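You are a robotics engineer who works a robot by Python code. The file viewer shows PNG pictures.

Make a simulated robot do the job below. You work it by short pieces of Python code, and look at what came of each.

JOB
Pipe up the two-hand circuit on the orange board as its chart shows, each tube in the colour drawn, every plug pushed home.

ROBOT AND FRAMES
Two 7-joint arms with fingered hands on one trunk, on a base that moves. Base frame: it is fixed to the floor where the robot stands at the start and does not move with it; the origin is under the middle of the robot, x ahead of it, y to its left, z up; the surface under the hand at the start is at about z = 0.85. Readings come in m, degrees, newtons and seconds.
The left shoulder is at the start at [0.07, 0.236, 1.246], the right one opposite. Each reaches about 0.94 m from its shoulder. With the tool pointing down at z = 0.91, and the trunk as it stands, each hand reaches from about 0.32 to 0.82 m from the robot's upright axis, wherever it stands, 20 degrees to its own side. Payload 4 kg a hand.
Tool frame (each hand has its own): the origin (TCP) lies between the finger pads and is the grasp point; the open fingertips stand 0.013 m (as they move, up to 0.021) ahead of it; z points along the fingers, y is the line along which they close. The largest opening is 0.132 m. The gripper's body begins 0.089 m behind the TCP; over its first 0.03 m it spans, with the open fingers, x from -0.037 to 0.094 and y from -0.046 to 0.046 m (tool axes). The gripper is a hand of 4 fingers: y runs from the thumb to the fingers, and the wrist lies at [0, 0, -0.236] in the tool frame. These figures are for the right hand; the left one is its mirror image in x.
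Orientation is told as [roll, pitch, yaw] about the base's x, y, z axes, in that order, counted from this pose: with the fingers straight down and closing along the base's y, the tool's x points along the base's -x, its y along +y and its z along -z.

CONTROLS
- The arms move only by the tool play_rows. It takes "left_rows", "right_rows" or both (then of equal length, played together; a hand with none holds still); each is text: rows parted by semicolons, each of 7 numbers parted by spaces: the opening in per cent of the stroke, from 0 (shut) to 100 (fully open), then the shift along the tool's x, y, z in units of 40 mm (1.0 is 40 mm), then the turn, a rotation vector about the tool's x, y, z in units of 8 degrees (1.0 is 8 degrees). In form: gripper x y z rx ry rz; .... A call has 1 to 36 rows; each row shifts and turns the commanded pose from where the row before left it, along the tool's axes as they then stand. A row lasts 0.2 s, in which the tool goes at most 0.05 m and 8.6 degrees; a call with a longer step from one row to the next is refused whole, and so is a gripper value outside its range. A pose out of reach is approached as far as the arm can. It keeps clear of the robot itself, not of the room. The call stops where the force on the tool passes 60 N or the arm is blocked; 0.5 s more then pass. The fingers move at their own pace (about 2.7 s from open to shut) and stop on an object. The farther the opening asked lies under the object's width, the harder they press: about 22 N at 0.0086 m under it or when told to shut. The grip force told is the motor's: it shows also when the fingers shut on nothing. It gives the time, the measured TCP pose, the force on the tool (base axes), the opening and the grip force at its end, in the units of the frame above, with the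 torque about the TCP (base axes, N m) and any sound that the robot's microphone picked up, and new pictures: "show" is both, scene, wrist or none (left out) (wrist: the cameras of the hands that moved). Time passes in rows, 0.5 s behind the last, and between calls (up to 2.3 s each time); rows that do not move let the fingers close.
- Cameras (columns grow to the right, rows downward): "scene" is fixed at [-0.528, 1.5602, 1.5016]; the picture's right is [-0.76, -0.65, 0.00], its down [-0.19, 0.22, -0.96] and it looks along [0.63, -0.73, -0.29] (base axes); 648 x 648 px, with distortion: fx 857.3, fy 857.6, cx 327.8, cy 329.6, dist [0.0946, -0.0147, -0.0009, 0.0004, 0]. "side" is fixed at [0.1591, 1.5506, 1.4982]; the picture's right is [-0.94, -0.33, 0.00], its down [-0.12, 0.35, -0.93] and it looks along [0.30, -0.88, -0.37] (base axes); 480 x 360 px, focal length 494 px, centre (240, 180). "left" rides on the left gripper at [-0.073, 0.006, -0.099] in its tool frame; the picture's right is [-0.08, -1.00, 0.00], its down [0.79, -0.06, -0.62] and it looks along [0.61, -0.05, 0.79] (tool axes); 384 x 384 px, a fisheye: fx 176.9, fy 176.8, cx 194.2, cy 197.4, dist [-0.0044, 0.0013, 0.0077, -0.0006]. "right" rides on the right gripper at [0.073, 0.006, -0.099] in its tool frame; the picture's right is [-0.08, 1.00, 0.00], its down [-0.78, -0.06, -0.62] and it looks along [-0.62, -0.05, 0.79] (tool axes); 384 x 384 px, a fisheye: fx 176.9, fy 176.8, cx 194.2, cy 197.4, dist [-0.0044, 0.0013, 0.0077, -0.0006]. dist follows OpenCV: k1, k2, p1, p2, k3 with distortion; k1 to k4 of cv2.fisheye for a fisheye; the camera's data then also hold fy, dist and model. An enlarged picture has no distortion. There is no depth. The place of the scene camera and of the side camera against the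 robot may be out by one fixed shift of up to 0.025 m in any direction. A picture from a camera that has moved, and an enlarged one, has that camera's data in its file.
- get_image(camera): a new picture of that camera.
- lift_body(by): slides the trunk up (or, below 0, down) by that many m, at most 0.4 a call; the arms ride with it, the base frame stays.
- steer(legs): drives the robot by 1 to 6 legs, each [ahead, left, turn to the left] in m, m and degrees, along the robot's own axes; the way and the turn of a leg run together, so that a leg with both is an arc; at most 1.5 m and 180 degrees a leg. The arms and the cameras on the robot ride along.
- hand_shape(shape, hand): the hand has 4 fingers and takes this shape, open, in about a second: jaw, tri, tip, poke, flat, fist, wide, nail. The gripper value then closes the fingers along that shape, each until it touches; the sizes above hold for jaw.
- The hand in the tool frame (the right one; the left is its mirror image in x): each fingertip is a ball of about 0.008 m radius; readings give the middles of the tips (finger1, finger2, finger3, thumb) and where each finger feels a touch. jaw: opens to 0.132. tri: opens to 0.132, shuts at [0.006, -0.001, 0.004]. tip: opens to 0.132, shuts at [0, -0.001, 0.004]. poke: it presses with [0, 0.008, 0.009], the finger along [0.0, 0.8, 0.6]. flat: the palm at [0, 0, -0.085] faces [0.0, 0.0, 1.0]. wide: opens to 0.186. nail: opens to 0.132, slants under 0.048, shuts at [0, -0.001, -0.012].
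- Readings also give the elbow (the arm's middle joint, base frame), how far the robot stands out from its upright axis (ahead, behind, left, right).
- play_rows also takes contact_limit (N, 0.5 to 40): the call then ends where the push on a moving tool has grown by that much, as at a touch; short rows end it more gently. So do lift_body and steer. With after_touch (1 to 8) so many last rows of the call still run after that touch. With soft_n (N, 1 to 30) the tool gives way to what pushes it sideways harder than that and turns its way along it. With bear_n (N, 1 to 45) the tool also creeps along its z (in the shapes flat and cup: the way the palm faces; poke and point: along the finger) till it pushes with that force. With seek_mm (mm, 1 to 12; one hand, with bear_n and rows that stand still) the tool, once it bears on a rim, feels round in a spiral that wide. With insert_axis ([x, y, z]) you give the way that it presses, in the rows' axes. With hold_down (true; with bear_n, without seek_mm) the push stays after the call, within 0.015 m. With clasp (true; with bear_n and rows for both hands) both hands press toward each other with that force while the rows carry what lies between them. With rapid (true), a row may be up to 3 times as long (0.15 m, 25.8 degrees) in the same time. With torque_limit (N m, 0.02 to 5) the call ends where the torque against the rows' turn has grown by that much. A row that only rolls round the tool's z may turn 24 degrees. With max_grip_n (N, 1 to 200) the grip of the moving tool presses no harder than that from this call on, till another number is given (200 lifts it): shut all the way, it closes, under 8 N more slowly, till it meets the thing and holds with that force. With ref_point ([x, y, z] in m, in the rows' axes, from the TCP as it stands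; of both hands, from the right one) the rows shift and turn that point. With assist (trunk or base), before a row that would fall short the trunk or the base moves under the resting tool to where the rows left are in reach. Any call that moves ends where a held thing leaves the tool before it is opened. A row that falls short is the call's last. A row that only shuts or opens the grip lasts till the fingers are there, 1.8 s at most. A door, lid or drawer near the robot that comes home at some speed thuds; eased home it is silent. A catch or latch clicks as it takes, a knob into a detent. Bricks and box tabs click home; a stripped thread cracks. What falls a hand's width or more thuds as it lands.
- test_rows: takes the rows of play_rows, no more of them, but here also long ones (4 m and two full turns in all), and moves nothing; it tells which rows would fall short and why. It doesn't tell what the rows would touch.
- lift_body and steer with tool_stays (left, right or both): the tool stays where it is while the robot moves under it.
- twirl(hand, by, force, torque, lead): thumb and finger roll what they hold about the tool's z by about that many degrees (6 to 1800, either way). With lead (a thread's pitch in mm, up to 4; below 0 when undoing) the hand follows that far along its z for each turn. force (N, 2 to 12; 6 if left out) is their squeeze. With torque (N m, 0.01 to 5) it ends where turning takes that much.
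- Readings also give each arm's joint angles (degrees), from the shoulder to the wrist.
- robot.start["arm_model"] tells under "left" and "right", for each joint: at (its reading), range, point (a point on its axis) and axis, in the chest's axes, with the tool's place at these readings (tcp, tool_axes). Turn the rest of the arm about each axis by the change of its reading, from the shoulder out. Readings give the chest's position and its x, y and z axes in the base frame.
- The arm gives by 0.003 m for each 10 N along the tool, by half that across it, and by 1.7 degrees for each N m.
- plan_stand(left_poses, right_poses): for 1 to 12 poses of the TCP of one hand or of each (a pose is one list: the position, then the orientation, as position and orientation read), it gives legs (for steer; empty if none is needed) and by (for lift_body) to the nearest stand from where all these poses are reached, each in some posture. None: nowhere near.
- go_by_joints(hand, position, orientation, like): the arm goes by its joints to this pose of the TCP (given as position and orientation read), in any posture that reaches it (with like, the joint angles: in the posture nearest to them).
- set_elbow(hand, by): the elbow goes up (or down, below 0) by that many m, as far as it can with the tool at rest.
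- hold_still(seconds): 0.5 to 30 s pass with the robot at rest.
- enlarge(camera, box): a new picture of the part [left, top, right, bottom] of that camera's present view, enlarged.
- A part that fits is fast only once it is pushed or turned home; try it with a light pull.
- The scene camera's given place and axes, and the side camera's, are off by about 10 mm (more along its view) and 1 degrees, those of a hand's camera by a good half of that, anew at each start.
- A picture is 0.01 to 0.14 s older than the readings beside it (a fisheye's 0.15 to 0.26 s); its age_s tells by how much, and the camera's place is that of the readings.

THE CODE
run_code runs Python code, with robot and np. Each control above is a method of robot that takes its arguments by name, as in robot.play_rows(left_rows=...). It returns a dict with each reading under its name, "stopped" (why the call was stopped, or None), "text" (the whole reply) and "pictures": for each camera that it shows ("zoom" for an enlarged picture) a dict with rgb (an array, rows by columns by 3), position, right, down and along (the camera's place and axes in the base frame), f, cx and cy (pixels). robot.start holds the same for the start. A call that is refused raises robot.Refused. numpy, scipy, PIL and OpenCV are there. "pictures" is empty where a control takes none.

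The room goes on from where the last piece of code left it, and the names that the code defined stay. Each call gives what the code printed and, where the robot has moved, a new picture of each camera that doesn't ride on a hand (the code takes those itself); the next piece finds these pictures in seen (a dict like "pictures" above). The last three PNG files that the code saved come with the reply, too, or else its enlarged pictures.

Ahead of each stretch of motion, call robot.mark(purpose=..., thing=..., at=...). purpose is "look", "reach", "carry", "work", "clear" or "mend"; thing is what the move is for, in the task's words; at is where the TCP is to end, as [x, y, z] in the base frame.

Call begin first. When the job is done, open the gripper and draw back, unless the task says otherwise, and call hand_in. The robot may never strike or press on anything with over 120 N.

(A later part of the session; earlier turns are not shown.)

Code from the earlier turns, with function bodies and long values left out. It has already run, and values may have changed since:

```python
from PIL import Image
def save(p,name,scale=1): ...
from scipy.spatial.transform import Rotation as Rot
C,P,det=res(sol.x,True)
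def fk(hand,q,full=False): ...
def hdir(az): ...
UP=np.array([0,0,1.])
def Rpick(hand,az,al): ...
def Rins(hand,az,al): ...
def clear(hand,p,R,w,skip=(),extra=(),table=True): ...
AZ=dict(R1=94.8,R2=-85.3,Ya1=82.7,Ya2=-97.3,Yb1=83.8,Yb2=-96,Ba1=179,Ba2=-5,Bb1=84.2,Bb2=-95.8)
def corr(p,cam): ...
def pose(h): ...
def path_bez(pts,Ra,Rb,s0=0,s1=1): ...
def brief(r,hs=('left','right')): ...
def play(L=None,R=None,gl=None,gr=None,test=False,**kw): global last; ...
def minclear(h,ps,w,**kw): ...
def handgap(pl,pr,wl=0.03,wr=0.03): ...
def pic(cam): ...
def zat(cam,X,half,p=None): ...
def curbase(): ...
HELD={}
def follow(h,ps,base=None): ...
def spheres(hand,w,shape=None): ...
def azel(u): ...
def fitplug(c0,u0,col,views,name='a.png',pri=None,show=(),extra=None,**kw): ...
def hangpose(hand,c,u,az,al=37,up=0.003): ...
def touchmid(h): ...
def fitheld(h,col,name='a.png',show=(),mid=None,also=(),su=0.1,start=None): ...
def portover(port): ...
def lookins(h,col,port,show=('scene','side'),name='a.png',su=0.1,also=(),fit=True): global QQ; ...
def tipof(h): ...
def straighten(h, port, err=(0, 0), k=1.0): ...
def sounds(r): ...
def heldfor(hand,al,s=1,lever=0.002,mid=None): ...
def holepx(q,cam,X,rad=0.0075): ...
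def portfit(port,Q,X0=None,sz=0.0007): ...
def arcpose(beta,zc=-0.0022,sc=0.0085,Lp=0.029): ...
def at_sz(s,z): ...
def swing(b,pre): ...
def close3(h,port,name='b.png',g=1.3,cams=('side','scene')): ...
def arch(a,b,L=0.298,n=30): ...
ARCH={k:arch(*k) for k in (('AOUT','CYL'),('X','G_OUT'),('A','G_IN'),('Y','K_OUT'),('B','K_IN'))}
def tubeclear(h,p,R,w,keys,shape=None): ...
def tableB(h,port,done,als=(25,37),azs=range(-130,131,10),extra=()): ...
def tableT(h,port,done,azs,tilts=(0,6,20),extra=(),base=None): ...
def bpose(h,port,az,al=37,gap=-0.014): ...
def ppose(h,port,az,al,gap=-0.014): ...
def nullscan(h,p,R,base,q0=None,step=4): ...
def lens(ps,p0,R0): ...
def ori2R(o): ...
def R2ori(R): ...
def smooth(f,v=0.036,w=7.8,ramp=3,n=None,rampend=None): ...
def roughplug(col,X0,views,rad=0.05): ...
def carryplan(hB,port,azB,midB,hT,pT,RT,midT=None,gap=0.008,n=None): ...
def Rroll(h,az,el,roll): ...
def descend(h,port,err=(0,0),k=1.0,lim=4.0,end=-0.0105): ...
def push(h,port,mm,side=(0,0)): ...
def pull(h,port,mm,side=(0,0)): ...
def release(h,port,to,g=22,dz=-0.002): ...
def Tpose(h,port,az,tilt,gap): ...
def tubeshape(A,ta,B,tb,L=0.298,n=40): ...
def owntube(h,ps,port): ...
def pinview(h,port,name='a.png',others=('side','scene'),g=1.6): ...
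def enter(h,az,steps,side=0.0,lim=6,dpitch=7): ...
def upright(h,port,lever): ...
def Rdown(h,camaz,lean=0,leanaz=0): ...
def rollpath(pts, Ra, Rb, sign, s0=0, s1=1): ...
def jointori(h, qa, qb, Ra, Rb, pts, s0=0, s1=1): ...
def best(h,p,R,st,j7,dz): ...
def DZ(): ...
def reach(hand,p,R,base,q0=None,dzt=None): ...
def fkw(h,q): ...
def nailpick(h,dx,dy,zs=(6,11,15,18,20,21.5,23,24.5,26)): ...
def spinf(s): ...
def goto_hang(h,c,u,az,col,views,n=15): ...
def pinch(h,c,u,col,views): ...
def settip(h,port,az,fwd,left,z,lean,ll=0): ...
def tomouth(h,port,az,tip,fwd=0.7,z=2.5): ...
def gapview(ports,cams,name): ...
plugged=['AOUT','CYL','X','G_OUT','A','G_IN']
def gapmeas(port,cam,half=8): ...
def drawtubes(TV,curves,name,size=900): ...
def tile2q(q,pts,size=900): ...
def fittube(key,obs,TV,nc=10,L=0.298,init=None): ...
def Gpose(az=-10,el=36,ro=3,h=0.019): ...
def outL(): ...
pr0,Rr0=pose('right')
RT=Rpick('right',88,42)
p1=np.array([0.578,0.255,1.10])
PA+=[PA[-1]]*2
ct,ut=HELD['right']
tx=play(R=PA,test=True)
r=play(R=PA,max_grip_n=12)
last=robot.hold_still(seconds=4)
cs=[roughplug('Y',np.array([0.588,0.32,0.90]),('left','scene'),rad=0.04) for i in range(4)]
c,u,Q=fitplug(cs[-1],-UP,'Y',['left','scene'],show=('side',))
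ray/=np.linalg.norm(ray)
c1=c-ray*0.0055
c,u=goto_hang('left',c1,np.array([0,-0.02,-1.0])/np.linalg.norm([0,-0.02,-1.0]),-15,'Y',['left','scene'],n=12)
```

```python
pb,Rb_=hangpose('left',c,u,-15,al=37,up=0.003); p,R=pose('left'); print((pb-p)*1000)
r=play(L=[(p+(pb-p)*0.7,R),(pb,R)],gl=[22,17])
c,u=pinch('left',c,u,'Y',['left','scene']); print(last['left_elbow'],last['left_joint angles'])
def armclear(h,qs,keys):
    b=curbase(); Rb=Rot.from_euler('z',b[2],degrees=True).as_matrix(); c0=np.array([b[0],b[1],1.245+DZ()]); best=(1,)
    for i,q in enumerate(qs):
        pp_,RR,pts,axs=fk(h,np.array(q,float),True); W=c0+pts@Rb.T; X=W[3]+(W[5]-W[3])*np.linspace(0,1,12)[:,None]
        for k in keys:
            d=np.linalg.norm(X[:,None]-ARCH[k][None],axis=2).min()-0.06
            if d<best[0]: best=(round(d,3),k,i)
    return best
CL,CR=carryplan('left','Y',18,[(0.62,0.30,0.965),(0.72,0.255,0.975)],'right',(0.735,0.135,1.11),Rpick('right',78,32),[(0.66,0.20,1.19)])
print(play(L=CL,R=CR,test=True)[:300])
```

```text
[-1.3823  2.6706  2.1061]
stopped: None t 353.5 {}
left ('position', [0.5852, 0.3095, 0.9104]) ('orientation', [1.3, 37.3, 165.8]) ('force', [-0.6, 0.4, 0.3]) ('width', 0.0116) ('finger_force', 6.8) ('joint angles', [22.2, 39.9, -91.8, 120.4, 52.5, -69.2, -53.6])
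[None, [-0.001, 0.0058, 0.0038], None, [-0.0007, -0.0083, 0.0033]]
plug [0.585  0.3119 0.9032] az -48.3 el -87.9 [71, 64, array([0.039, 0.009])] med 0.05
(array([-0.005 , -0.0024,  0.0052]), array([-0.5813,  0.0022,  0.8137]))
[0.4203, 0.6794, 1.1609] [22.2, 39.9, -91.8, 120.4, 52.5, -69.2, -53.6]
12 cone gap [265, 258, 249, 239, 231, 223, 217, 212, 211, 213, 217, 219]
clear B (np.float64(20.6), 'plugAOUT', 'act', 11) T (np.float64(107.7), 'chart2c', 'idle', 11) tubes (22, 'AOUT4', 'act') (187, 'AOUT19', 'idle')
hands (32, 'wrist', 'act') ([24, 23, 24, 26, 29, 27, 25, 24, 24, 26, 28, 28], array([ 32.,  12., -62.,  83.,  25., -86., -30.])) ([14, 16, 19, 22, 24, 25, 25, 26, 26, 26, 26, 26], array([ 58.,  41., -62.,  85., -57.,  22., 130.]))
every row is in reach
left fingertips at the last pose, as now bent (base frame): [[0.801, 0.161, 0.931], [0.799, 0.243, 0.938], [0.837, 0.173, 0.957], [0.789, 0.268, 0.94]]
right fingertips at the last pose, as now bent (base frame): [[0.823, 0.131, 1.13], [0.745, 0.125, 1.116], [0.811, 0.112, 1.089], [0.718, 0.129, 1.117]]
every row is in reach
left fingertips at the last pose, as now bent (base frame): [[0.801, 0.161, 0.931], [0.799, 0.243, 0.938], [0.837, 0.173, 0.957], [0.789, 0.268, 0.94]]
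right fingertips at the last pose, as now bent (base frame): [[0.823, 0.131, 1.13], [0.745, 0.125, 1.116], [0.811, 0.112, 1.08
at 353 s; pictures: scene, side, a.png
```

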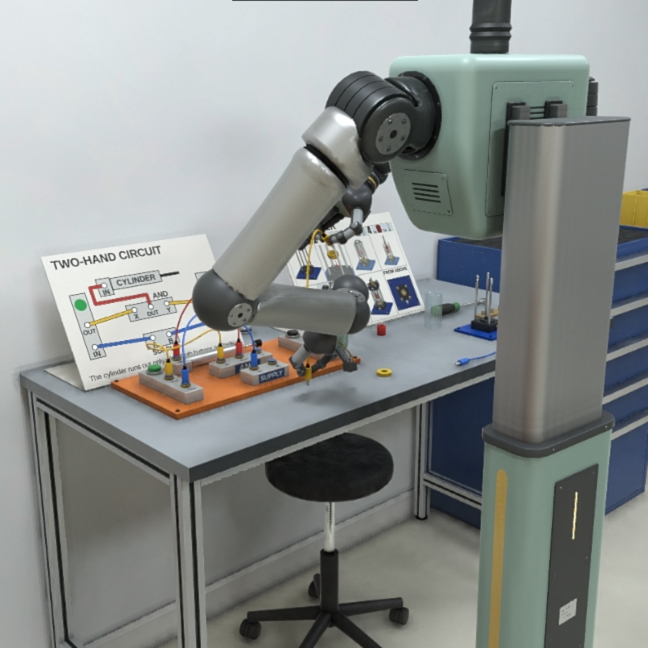

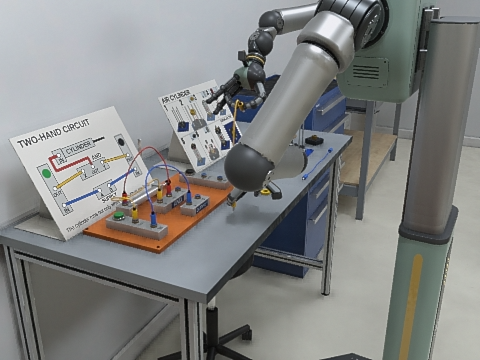

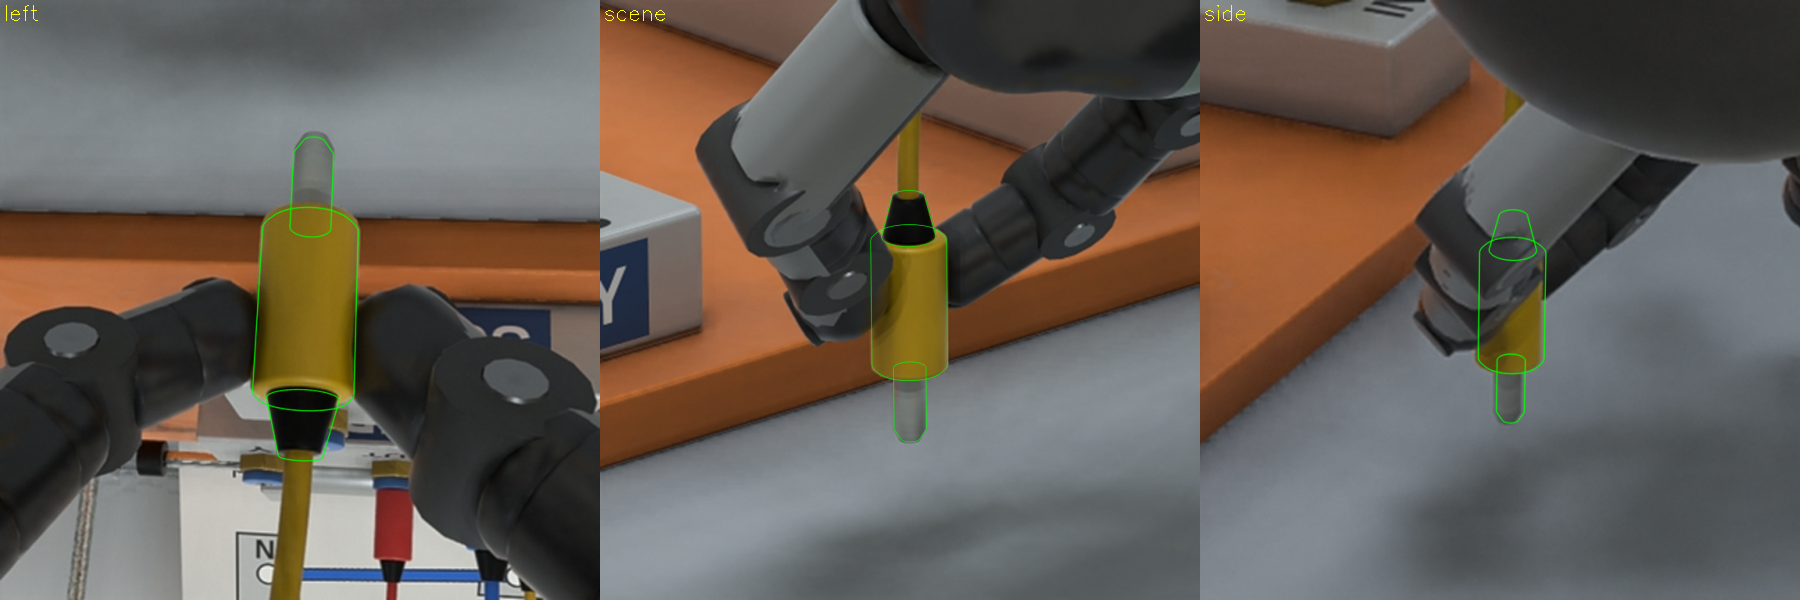

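```python
CL,CR=carryplan('left','Y',18,[(0.62,0.30,0.965),(0.72,0.255,0.975)],'right',(0.775,0.12,1.11),Rpick('right',78,32),[(0.69,0.20,1.19)],n=13)
robot.mark(purpose='carry',thing='yellow tube plug to AND valve Y',at=[float(v) for v in CL[-1][0]])
r=play(L=CL,R=CR,max_grip_n=12); brief(r); print(sounds(r),r.get('left_touch'),r.get('right_touch'),r['left_elbow'],r['left_fingertips'])
c,u=lookins('left','Y','Y',fit=True,su=0.06,also=(),show=('right','scene','side'))
```

```text
13 cone gap [265, 259, 250, 242, 234, 228, 221, 216, 213, 212, 215, 219, 221]
clear B (np.float64(20.6), 'plugAOUT', 'act', 12) T (np.float64(71.6), 'chart2c', 'idle', 12) tubes (22, 'AOUT4', 'act') (181, 'AOUT19', 'idle')
hands (61, 'wrist', 'act') ([24, 23, 23, 25, 28, 29, 26, 24, 24, 24, 26, 28, 28], array([ 32.,  12., -62.,  83.,  25., -86., -29.])) ([14, 17, 19, 22, 24, 24, 24, 25, 25, 25, 25, 26, 26], array([ 64.,  37., -67.,  72., -58.,  28., 126.]))
every row is in reach
left fingertips at the last pose, as now bent (base frame): [[0.801, 0.161, 0.931], [0.799, 0.243, 0.938], [0.837, 0.173, 0.957], [0.789, 0.268, 0.94]]
right fingertips at the last pose, as now bent (base frame): [[0.863, 0.116, 1.13], [0.785, 0.111, 1.116], [0.85, 0.098, 1.089], [0.758, 0.115, 1.117]]
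stopped: None t 357.3 {}
left ('position', [0.7925, 0.2534, 0.9421]) ('orientation', [-0.3, 35.8, -162.3]) ('force', [-0.5, 0.3, 0.2]) ('width', 0.0109) ('finger_force', 12.0) ('joint angles', [32.3, 10.8, -65.0, 83.0, 44.8, -86.6, -46.4])
right ('position', [0.7765, 0.1224, 1.1107]) ('orientation', [0.5, 58.2, -101.3]) ('force', [-0.6, 0.4, -0.6]) ('width', 0.0077) ('finger_force', 11.8) ('joint angles', [79.0, 40.8, -95.8, 79.5, -32.7, 36.2, 142.4])
[] [None, [-0.001, 0.0069, 0.0035], None, [-0.0006, -0.0071, 0.0012]] [None, [0.001, 0.0053, -0.0112], None, [0.0008, -0.009, -0.01]] [0.481, 0.5052, 1.1403] [[-0.0235, 0.0839, 0.0017], [-0.0002, 0.0118, 0.0048], [0.0232, 0.0817, 0.003], [-0.0002, -0.014, 0.0032]]
held [-3.7 -2.7  8.8] alpha 39.9 skew -1.0 [66, array([0.021])] 0.06
tip-port mm [1.5 1.2 5.1] lean deg [-4.3 -0.1]
at 357 s; pictures: scene, side, a.png
```

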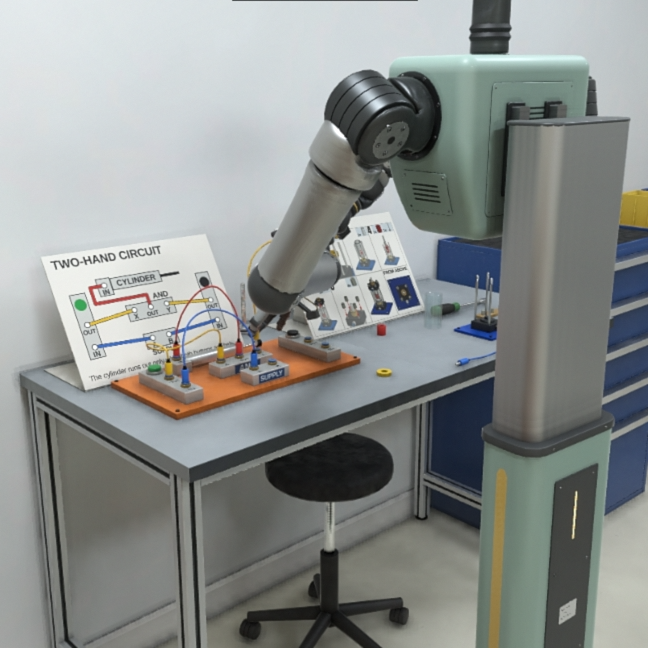

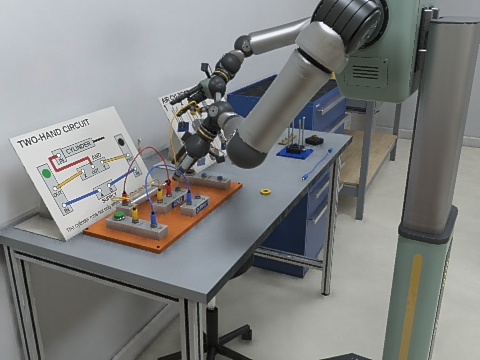

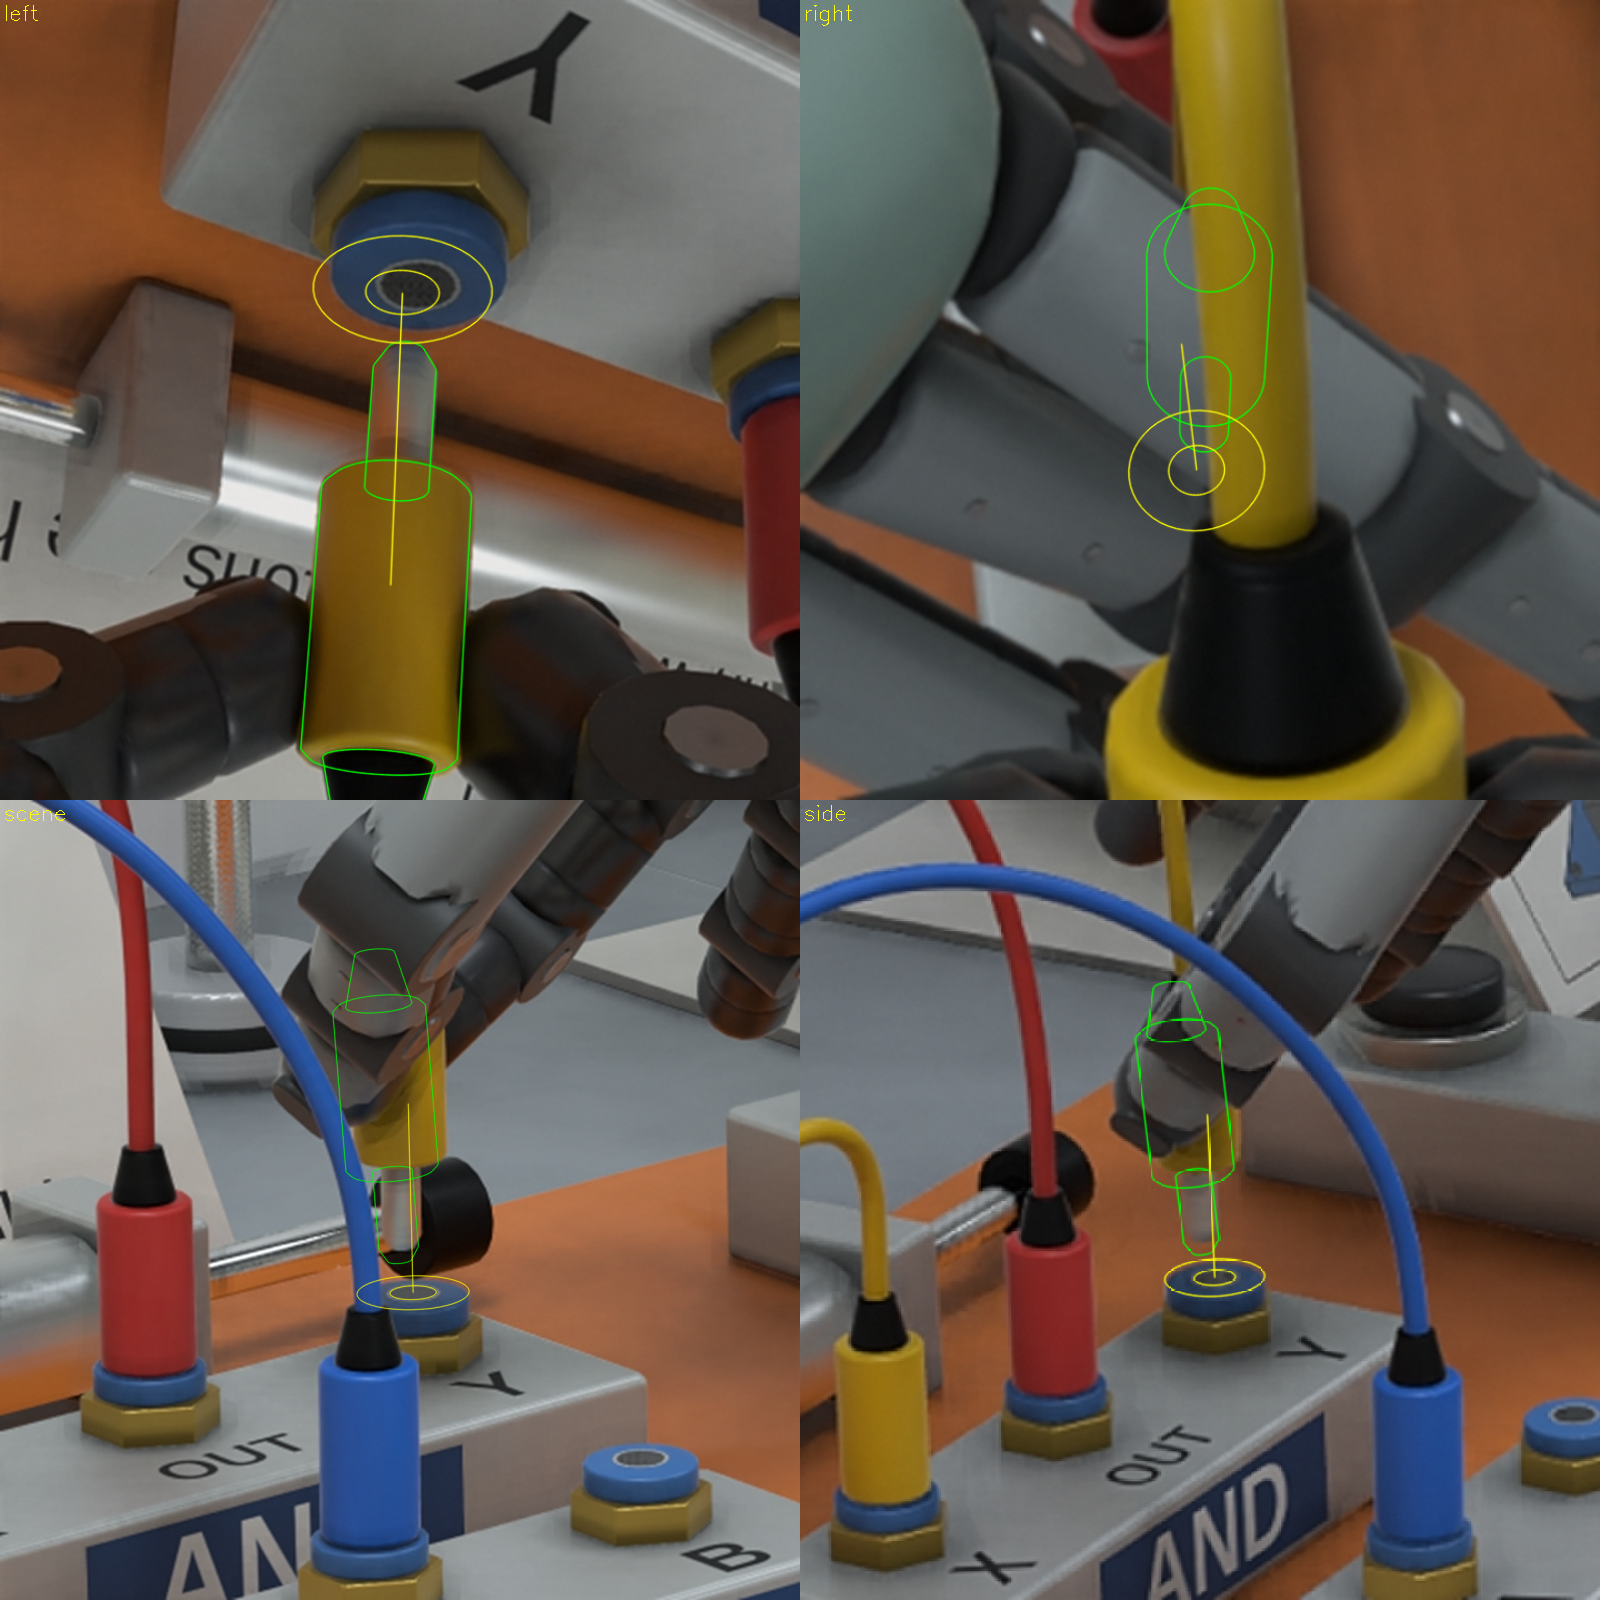

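```python
settip('left','Y',18,2.75,-1.0,7.3,1.0,1.0)
r=descend('left','Y',k=0.8)
close3('left','Y',name='a.png')
```

```text
(array([-0.0027, -0.0012,  0.0066]), array([-0.599 , -0.0132,  0.8006]))
stopped: stopped in row 11 (left hand): the force on the tool changed by as much as was asked; the commanded pose now lies on the row's line, as far along as the tool got t 360.1 {}
left ('position', [0.7893, 0.2537, 0.9301]) ('orientation', [0.7, 36.1, -161.7]) ('force', [0.6, -0.5, 1.9]) ('width', 0.011) ('finger_force', 11.6) ('joint angles', [30.8, 10.8, -64.7, 82.5, 44.7, -84.1, -45.7])
["stopped in row 11 (left hand): the force on the tool changed by as much as was asked; the commanded pose now lies on the row's line, as far along as the tool got"]
tip-port [ 0.  -0.2 -4.7]
at 360 s; pictures: scene, side, a.png
```

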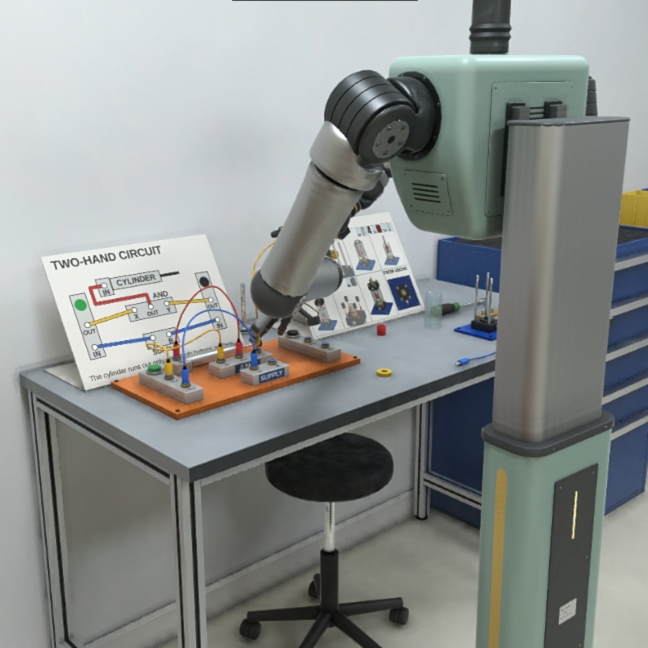

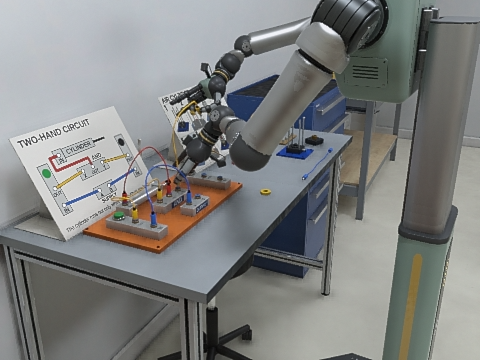

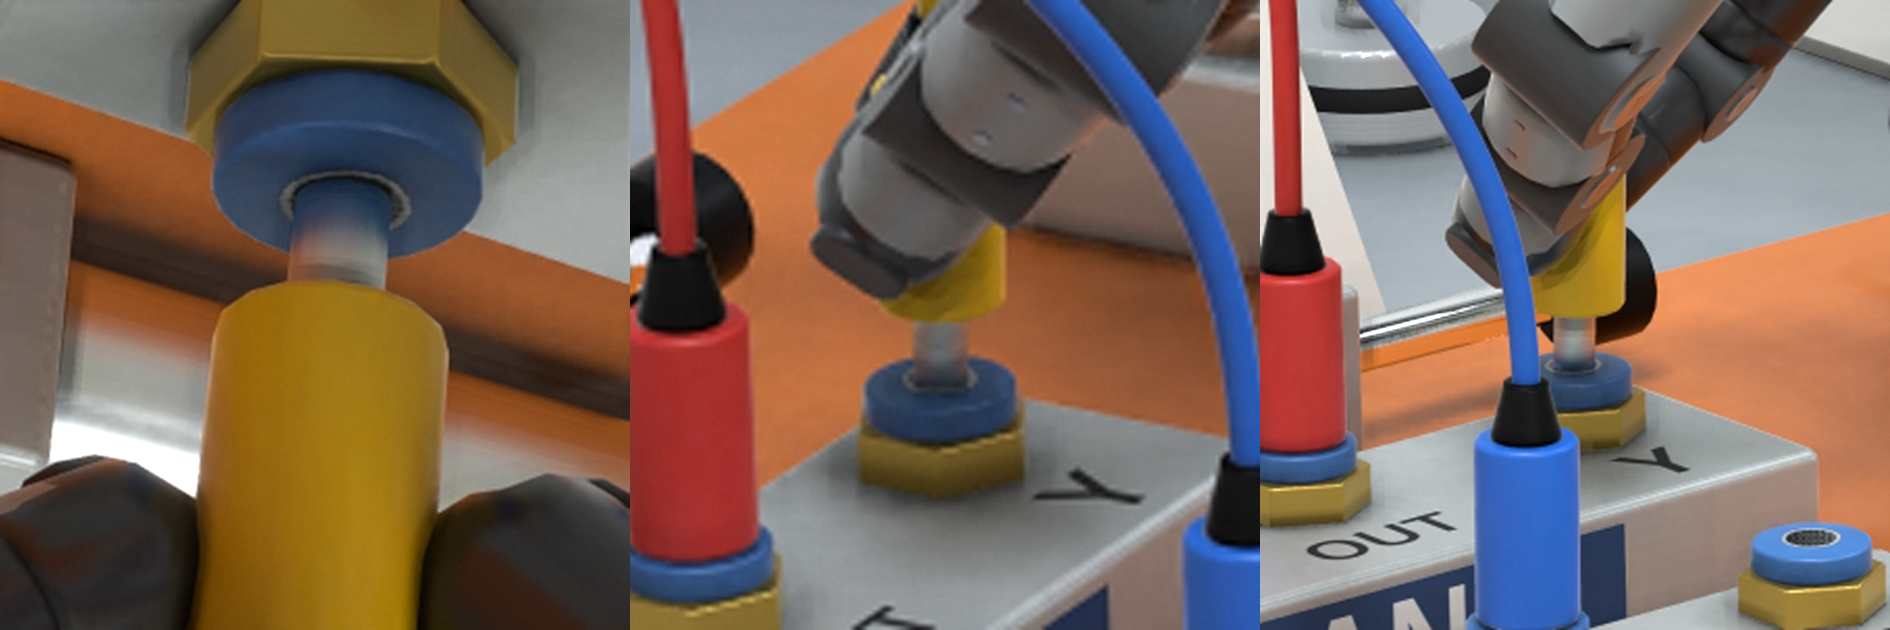

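```python
r=push('left','Y',17.5,side=(-0.0008,0.0)); close3('left','Y',name='a.png'); print(clear('left',*pose('left'),0.012,skip=('Y',)))
```

```text
stopped: None t 362.7 {'heard': 'snap'}
left ('position', [0.7898, 0.2535, 0.9208]) ('orientation', [1.2, 36.4, -161.5]) ('force', [1.9, 4.8, 15.3]) ('width', 0.0106) ('finger_force', 21.8) ('joint angles', [29.6, 9.9, -63.6, 80.6, 43.8, -81.5, -45.3])
['heard: snap'] [1.35, 4.09, 15.61] [None, [-0.001, 0.0072, 0.0044], None, [-0.0017, -0.0074, 0.0018]]
[(np.float64(14.6), 'black', 'idle'), (np.float64(17.7), 'plugAOUT', 'act'), (np.float64(20.5), 'AND', 'tip')]
at 363 s; pictures: scene, side, a.png
```

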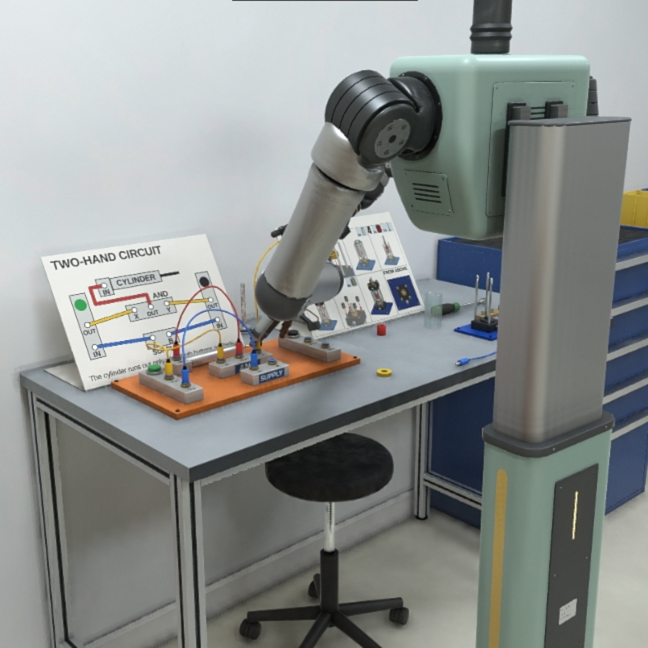

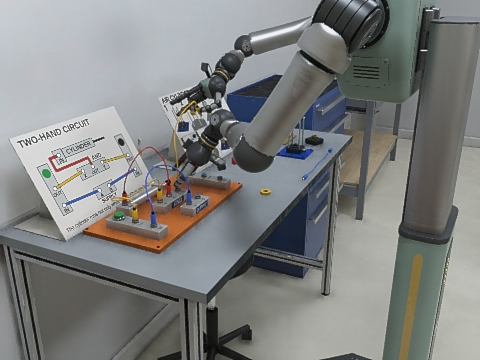

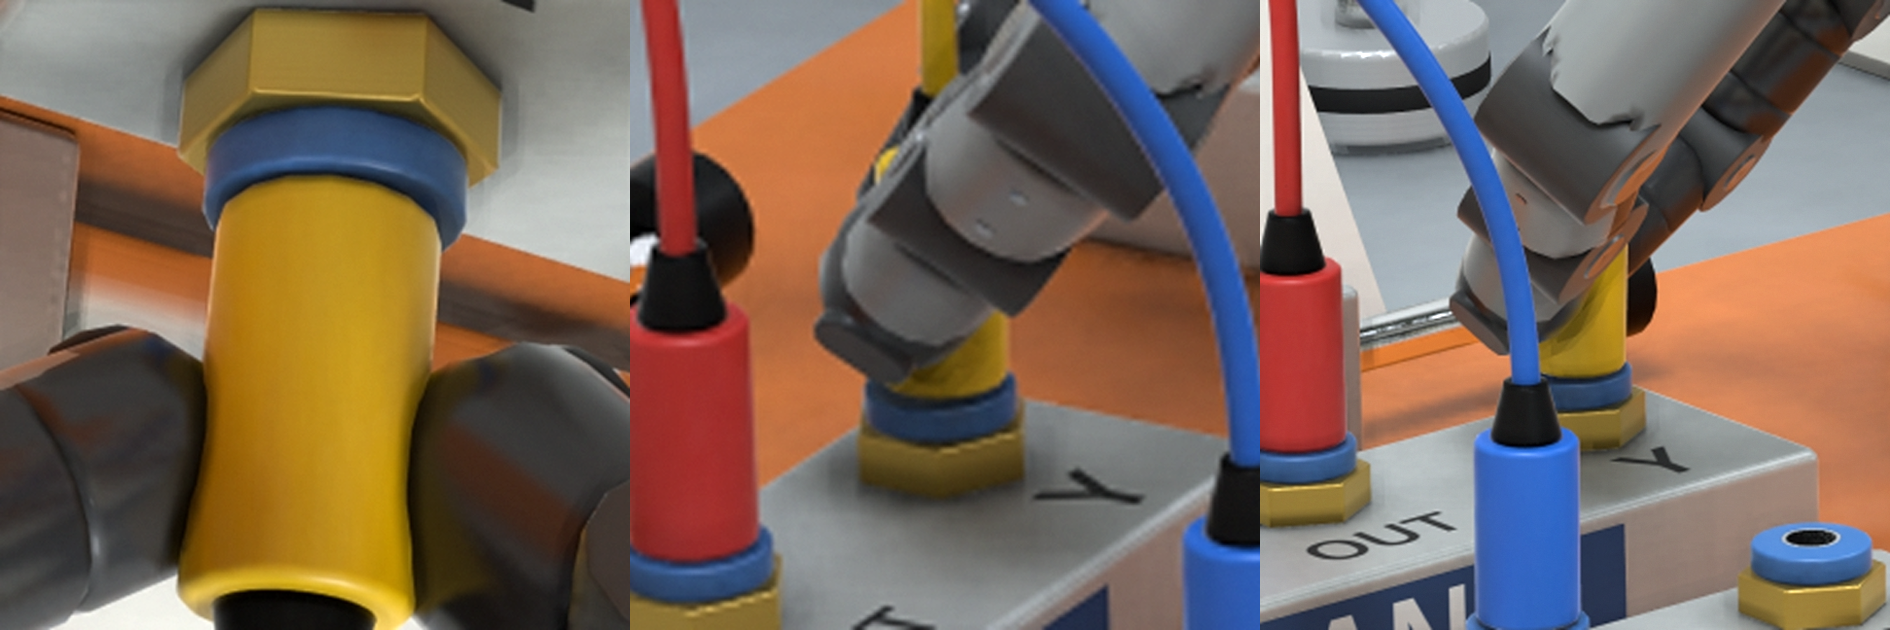

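```python
t=[gapmeas('Y','scene',8),gapmeas('X','scene',8)]; Image.fromarray(np.hstack(t)).save('a.png')
t=[gapmeas('Y','side',7),gapmeas('X','side',7)]; Image.fromarray(np.hstack(t)).save('b.png')
```

```text
Y scene px/mm vertical 9.39 (900, 900, 3)
X scene px/mm vertical 9.69 (900, 900, 3)
Y side px/mm vertical 11.89 (900, 1200, 3)
X side px/mm vertical 12.47 (900, 1200, 3)
at 363 s; pictures: a.png, b.png
```

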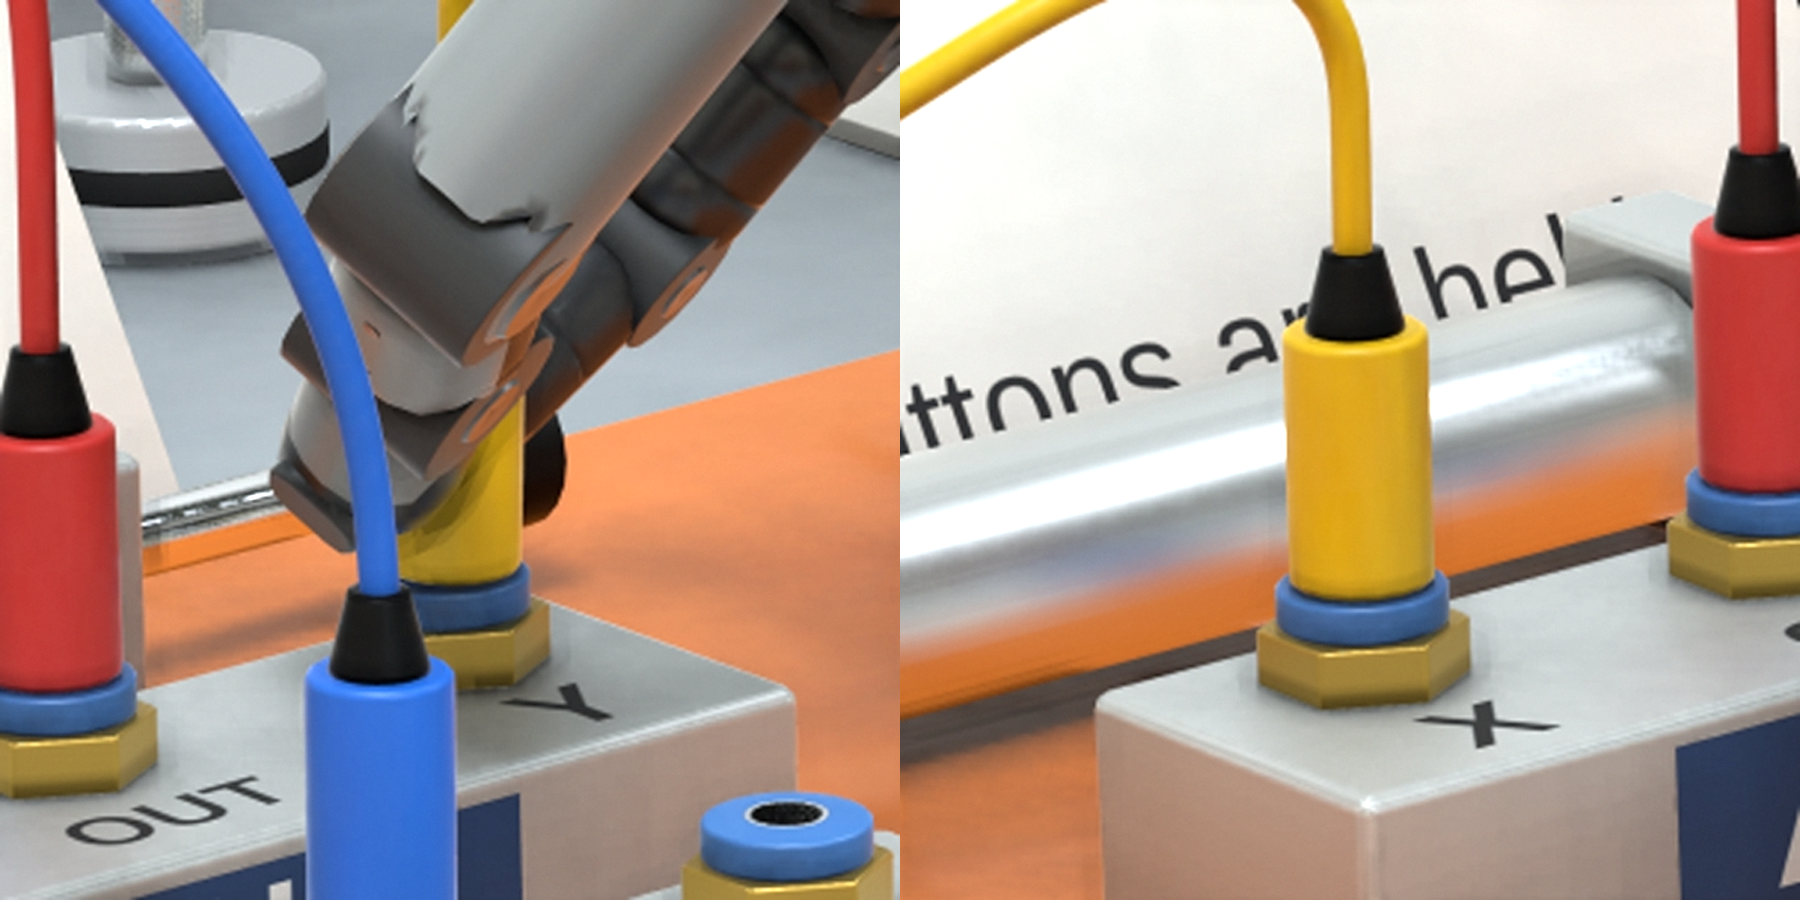

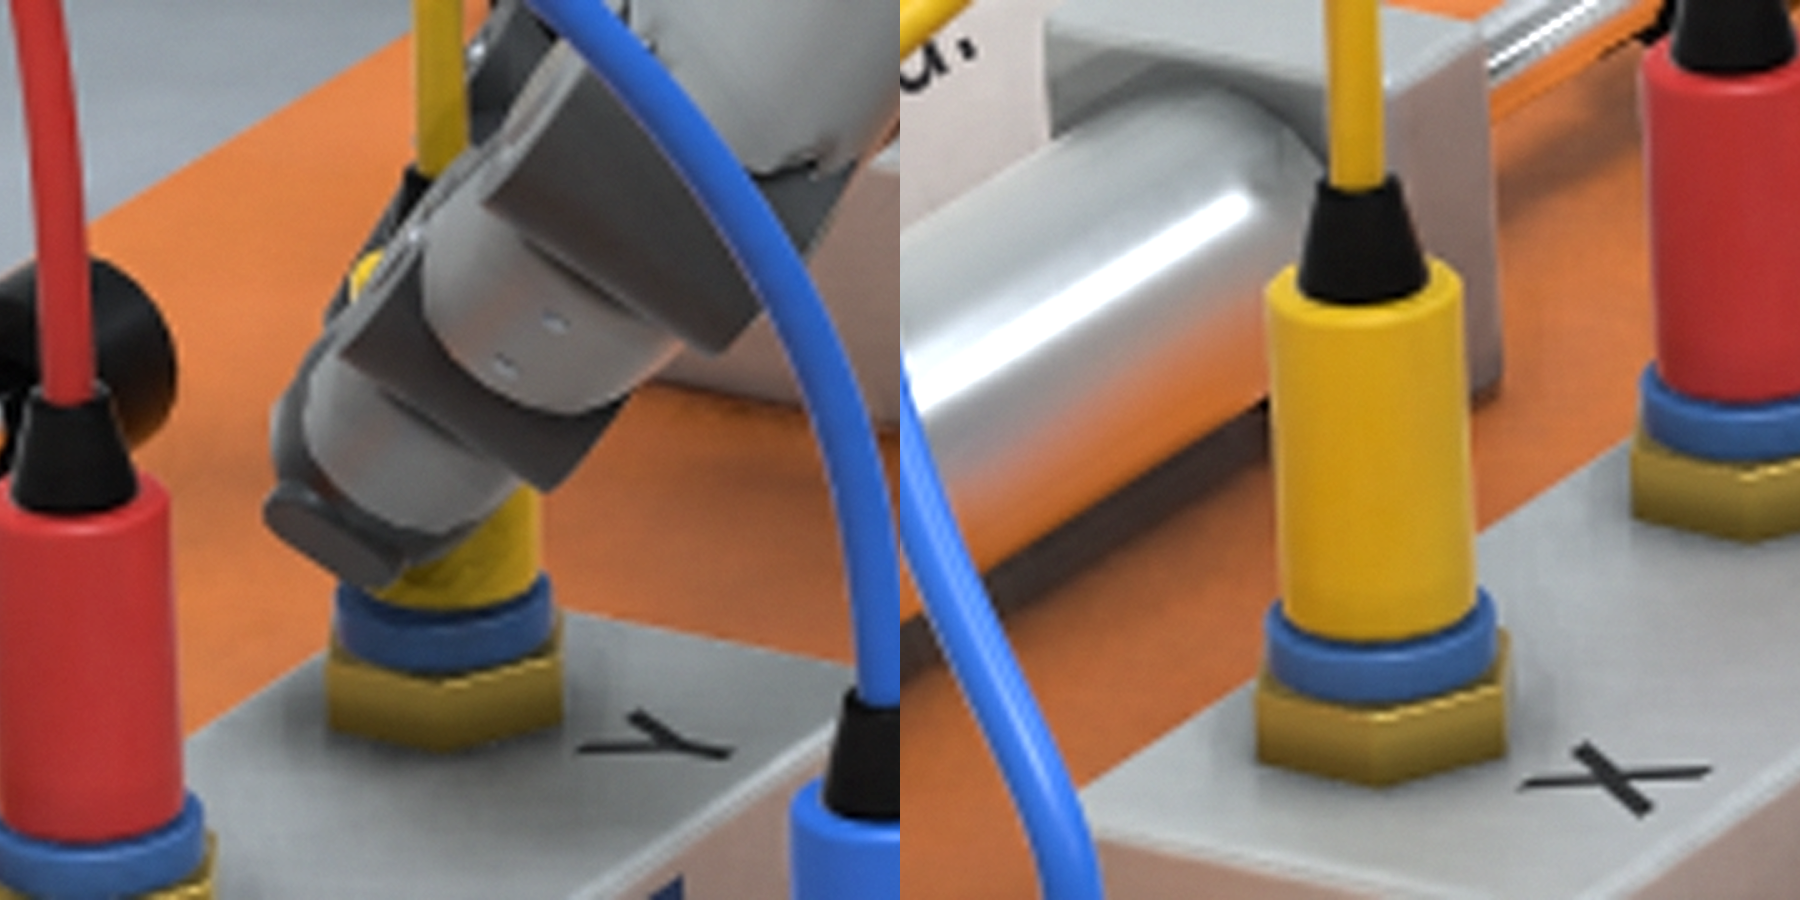

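```python
r=push('left','Y',2.0,side=(0.0005,0.002))
t=[gapmeas('Y','side',7)]
r=pull('left','Y',13.0)
t+=[gapmeas('Y','side',7)]; Image.fromarray(np.hstack(t)).save('a.png')
```

```text
stopped: None t 363.8 {}
left ('position', [0.7902, 0.2539, 0.9205]) ('orientation', [1.3, 36.5, -161.4]) ('force', [0.7, 3.2, 16.8]) ('width', 0.0106) ('finger_force', 21.7) ('joint angles', [29.4, 9.9, -63.3, 80.6, 43.6, -81.3, -45.3])
[] [0.83, 2.62, 16.96] [None, [-0.0014, 0.0067, 0.0043], None, [-0.0013, -0.0062, 0.0021]]
Y side px/mm vertical 11.89 (900, 1200, 3)
stopped: None t 365.3 {}
left ('position', [0.7891, 0.2561, 0.9213]) ('orientation', [0.7, 36.0, -161.6]) ('force', [3.5, -1.8, -5.1]) ('width', 0.0096) ('finger_force', 22.0) ('joint angles', [29.8, 10.6, -64.1, 81.7, 44.0, -82.7, -45.2])
[] [2.99, -1.59, -4.45]
Y side px/mm vertical 11.89 (900, 1200, 3)
at 365 s; pictures: scene, side, a.png
```

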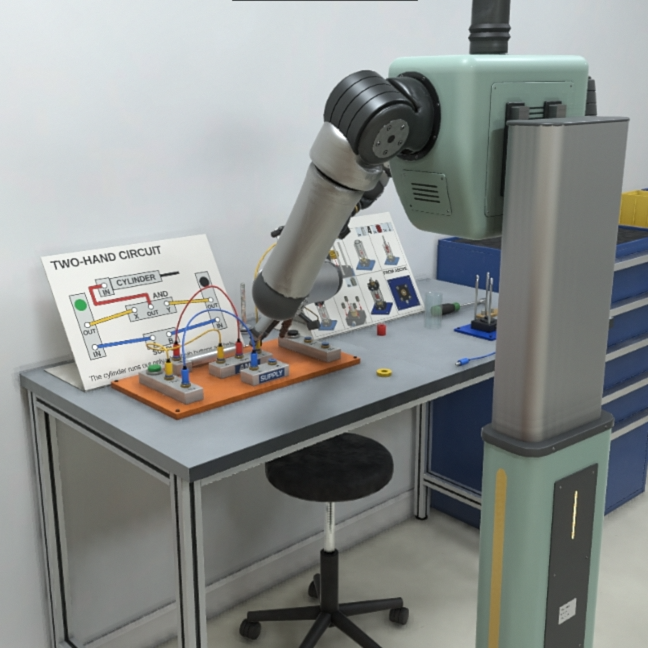

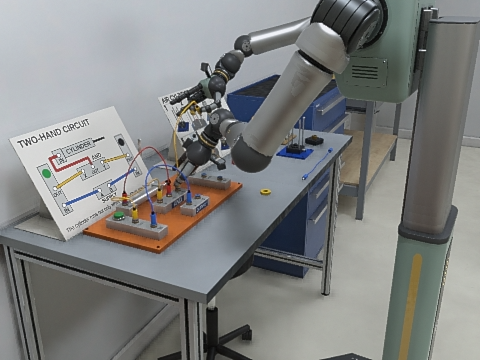

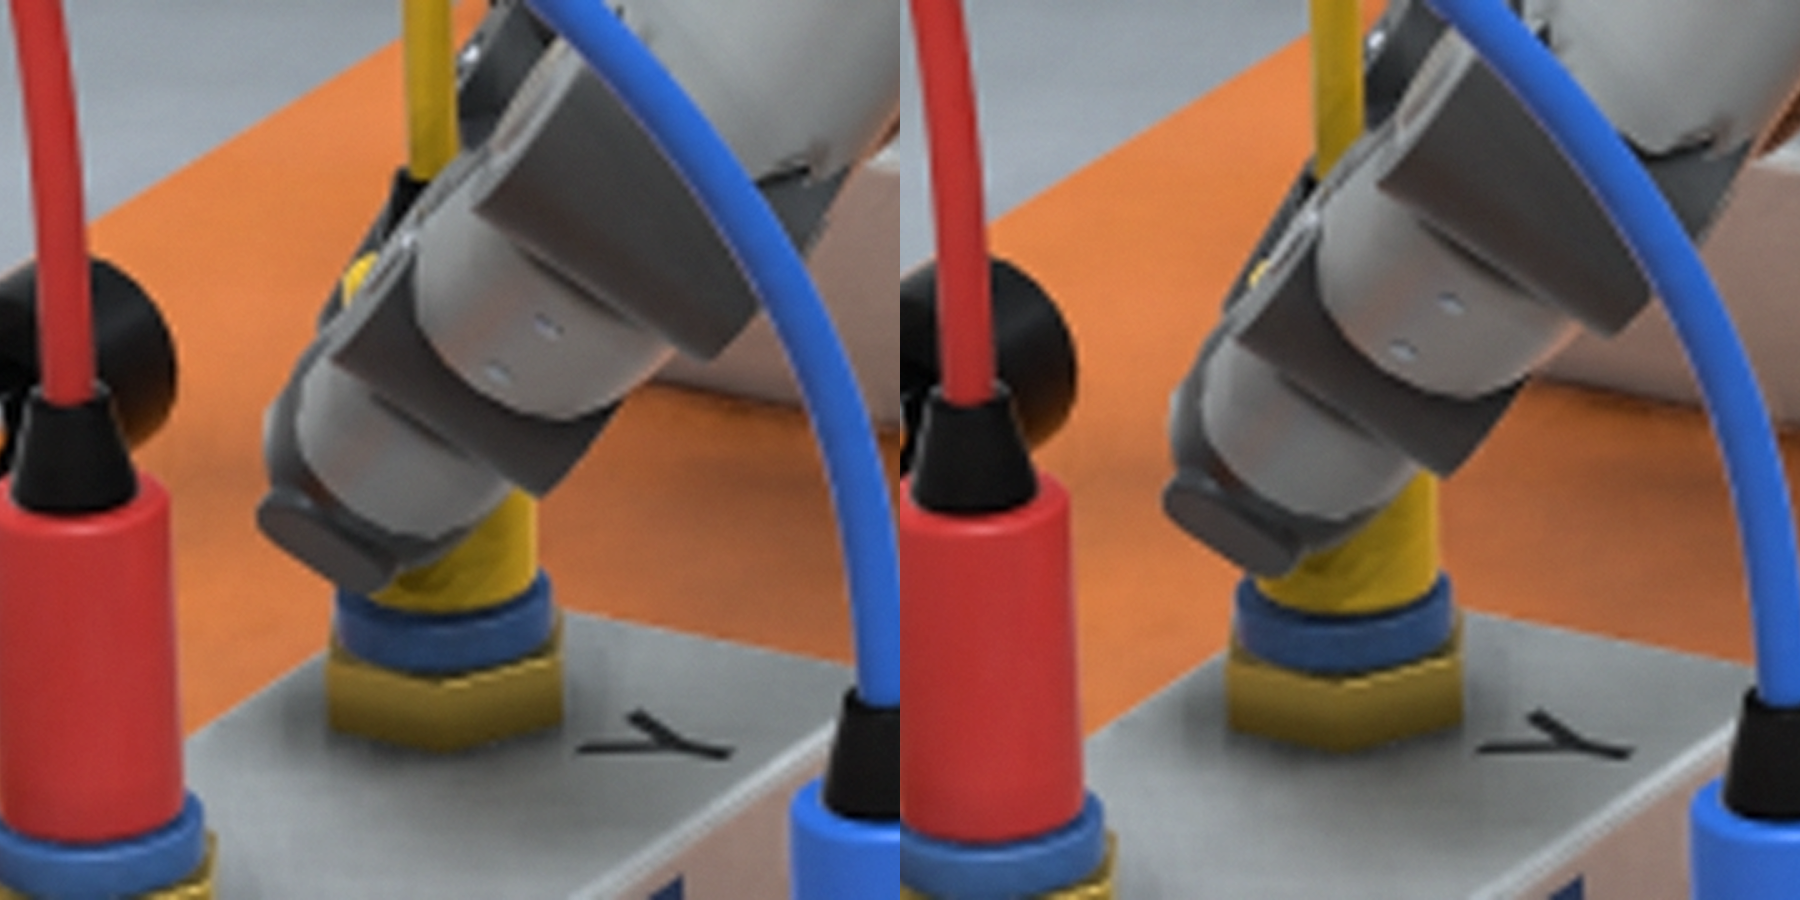

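```python
if 'Y' not in plugged: plugged.append('Y')
def vis(C,X,hands):
    d=X-C; L=np.linalg.norm(d); d=d/L; best=9
    for h,p,R,w,own in hands:
        S,lab=spheres(h,w); m=(lab!='cam') if own else np.ones(len(S),bool); W=S[m,:3]@R.T+p; t=np.clip((W-C)@d,0.02,L); best=min(best,(np.linalg.norm(W-C-t[:,None]*d,axis=1)-S[m,3]).min())
    return int(best*1000)
CS=corr(pic('scene'),'scene')[0]; CD=corr(pic('side'),'side')[0]; XK=P['K_OUT']+UP*0.006
c,u,Q=fitheld('right','Y',su=0.1,show=('side',))
pe,Re=Tpose('right','K_OUT',44,5,0.008)
for x,y,z,az,al in ((0.56,0.34,0.96,-20,37),(0.56,0.34,0.99,-20,50),(0.57,0.33,0.99,-25,55),(0.55,0.32,0.99,-20,55),(0.56,0.36,1.0,-30,55),(0.58,0.36,1.0,-15,50),(0.56,0.33,0.97,-10,50)):
    p=np.array([x,y,z]); R=Rins('left',az,al); cam=p+R@np.array([-0.073,0.006,-0.099]); hs=[('left',p,R,0.03,False)]
    m,q=reach('left',p,R,curbase(),q0=last['left_joint angles'])
    print(x,y,z,az,al,'m%d'%m,'own',vis(cam,XK,[('left',p,R,0.03,True)]),'Rocc',vis(cam,XK,[('right',pe,Re,0.012,False)]),'scene',vis(CS,XK,hs),'side',vis(CD,XK,hs),'dist %.2f az %.0f'%(np.linalg.norm(XK-cam),azel((XK-cam)/np.linalg.norm(XK-cam))[0]),handgap((p,R),(pe,Re)))
print(vis(CS,XK,[('right',pe,Re,0.012,False)]),vis(CD,XK,[('right',pe,Re,0.012,False)]))
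for az in (38,42,46,50,56):
    print(az,[(t,g,clear('right',*Tpose('right','K_OUT',az,t,g),0.012,skip=('K_OUT',))[0]) for t,g in ((5,0.002),(7,-0.005),(10,-0.016),(13,-0.016))])
```

```text
plug [0.7725 0.1129 1.1174] az -100.7 el -56.8 [62, array([-0.027])] med 0.04
held right [  0.3  -1.2 -12. ] [-1.     0.006 -0.025] alpha 91.4 skew 0.3
0.56 0.34 0.96 -20 37 m12 own -6 Rocc 9 scene -6 side 75 dist 0.41 az -39 (171, 'idle', 'act')
0.56 0.34 0.99 -20 50 m4 own 13 Rocc 9 scene 3 side 73 dist 0.42 az -39 (186, 'idle', 'act')
0.57 0.33 0.99 -25 55 m12 own 20 Rocc 10 scene -5 side 65 dist 0.41 az -40 (183, 'idle', 'act')
0.55 0.32 0.99 -20 55 m8 own 20 Rocc 9 scene -9 side 89 dist 0.41 az -36 (186, 'idle', 'act')
0.56 0.36 1.0 -30 55 m7 own 21 Rocc 10 scene -6 side 58 dist 0.44 az -44 (218, 'idle', 'act')
0.58 0.36 1.0 -15 50 m7 own 22 Rocc 8 scene 3 side 49 dist 0.41 az -42 (179, 'idle', 'act')
0.56 0.33 0.97 -10 50 m13 own 15 Rocc 10 scene -7 side 87 dist 0.40 az -35 (158, 'idle', 'act')
8 12
38 [(5, 0.002, (np.float64(16.1), 'K', 'palm')), (7, -0.005, (np.float64(12.9), 'K', 'palm')), (10, -0.016, (np.float64(4.7), 'K_IN', 'act')), (13, -0.016, (np.float64(6.7), 'K_IN', 'act'))]
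42 [(5, 0.002, (np.float64(18.2), 'board', 'back')), (7, -0.005, (np.float64(13.0), 'K_IN', 'act')), (10, -0.016, (np.float64(4.0), 'K_IN', 'act')), (13, -0.016, (np.float64(5.7), 'K_IN', 'act'))]
46 [(5, 0.002, (np.float64(18.7), 'K_IN', 'act')), (7, -0.005, (np.float64(12.6), 'K_IN', 'act')), (10, -0.016, (np.float64(3.1), 'K_IN', 'act')), (13, -0.016, (np.float64(4.7), 'K_IN', 'act'))]
50 [(5, 0.002, (np.float64(18.7), 'K_IN', 'act')), (7, -0.005, (np.float64(12.6), 'K_IN', 'act')), (10, -0.016, (np.float64(2.9), 'K_IN', 'act')), (13, -0.016, (np.float64(4.2), 'K_IN', 'act'))]
56 [(5, 0.002, (np.float64(18.7), 'K_IN', 'act')), (7, -0.005, (np.float64(12.6), 'K_IN', 'act')), (10, -0.016, (np.float64(2.9), 'K_IN', 'act')), (13, -0.016, (np.float64(4.1), 'K_IN', 'act'))]
at 365 s; pictures: a.png
```

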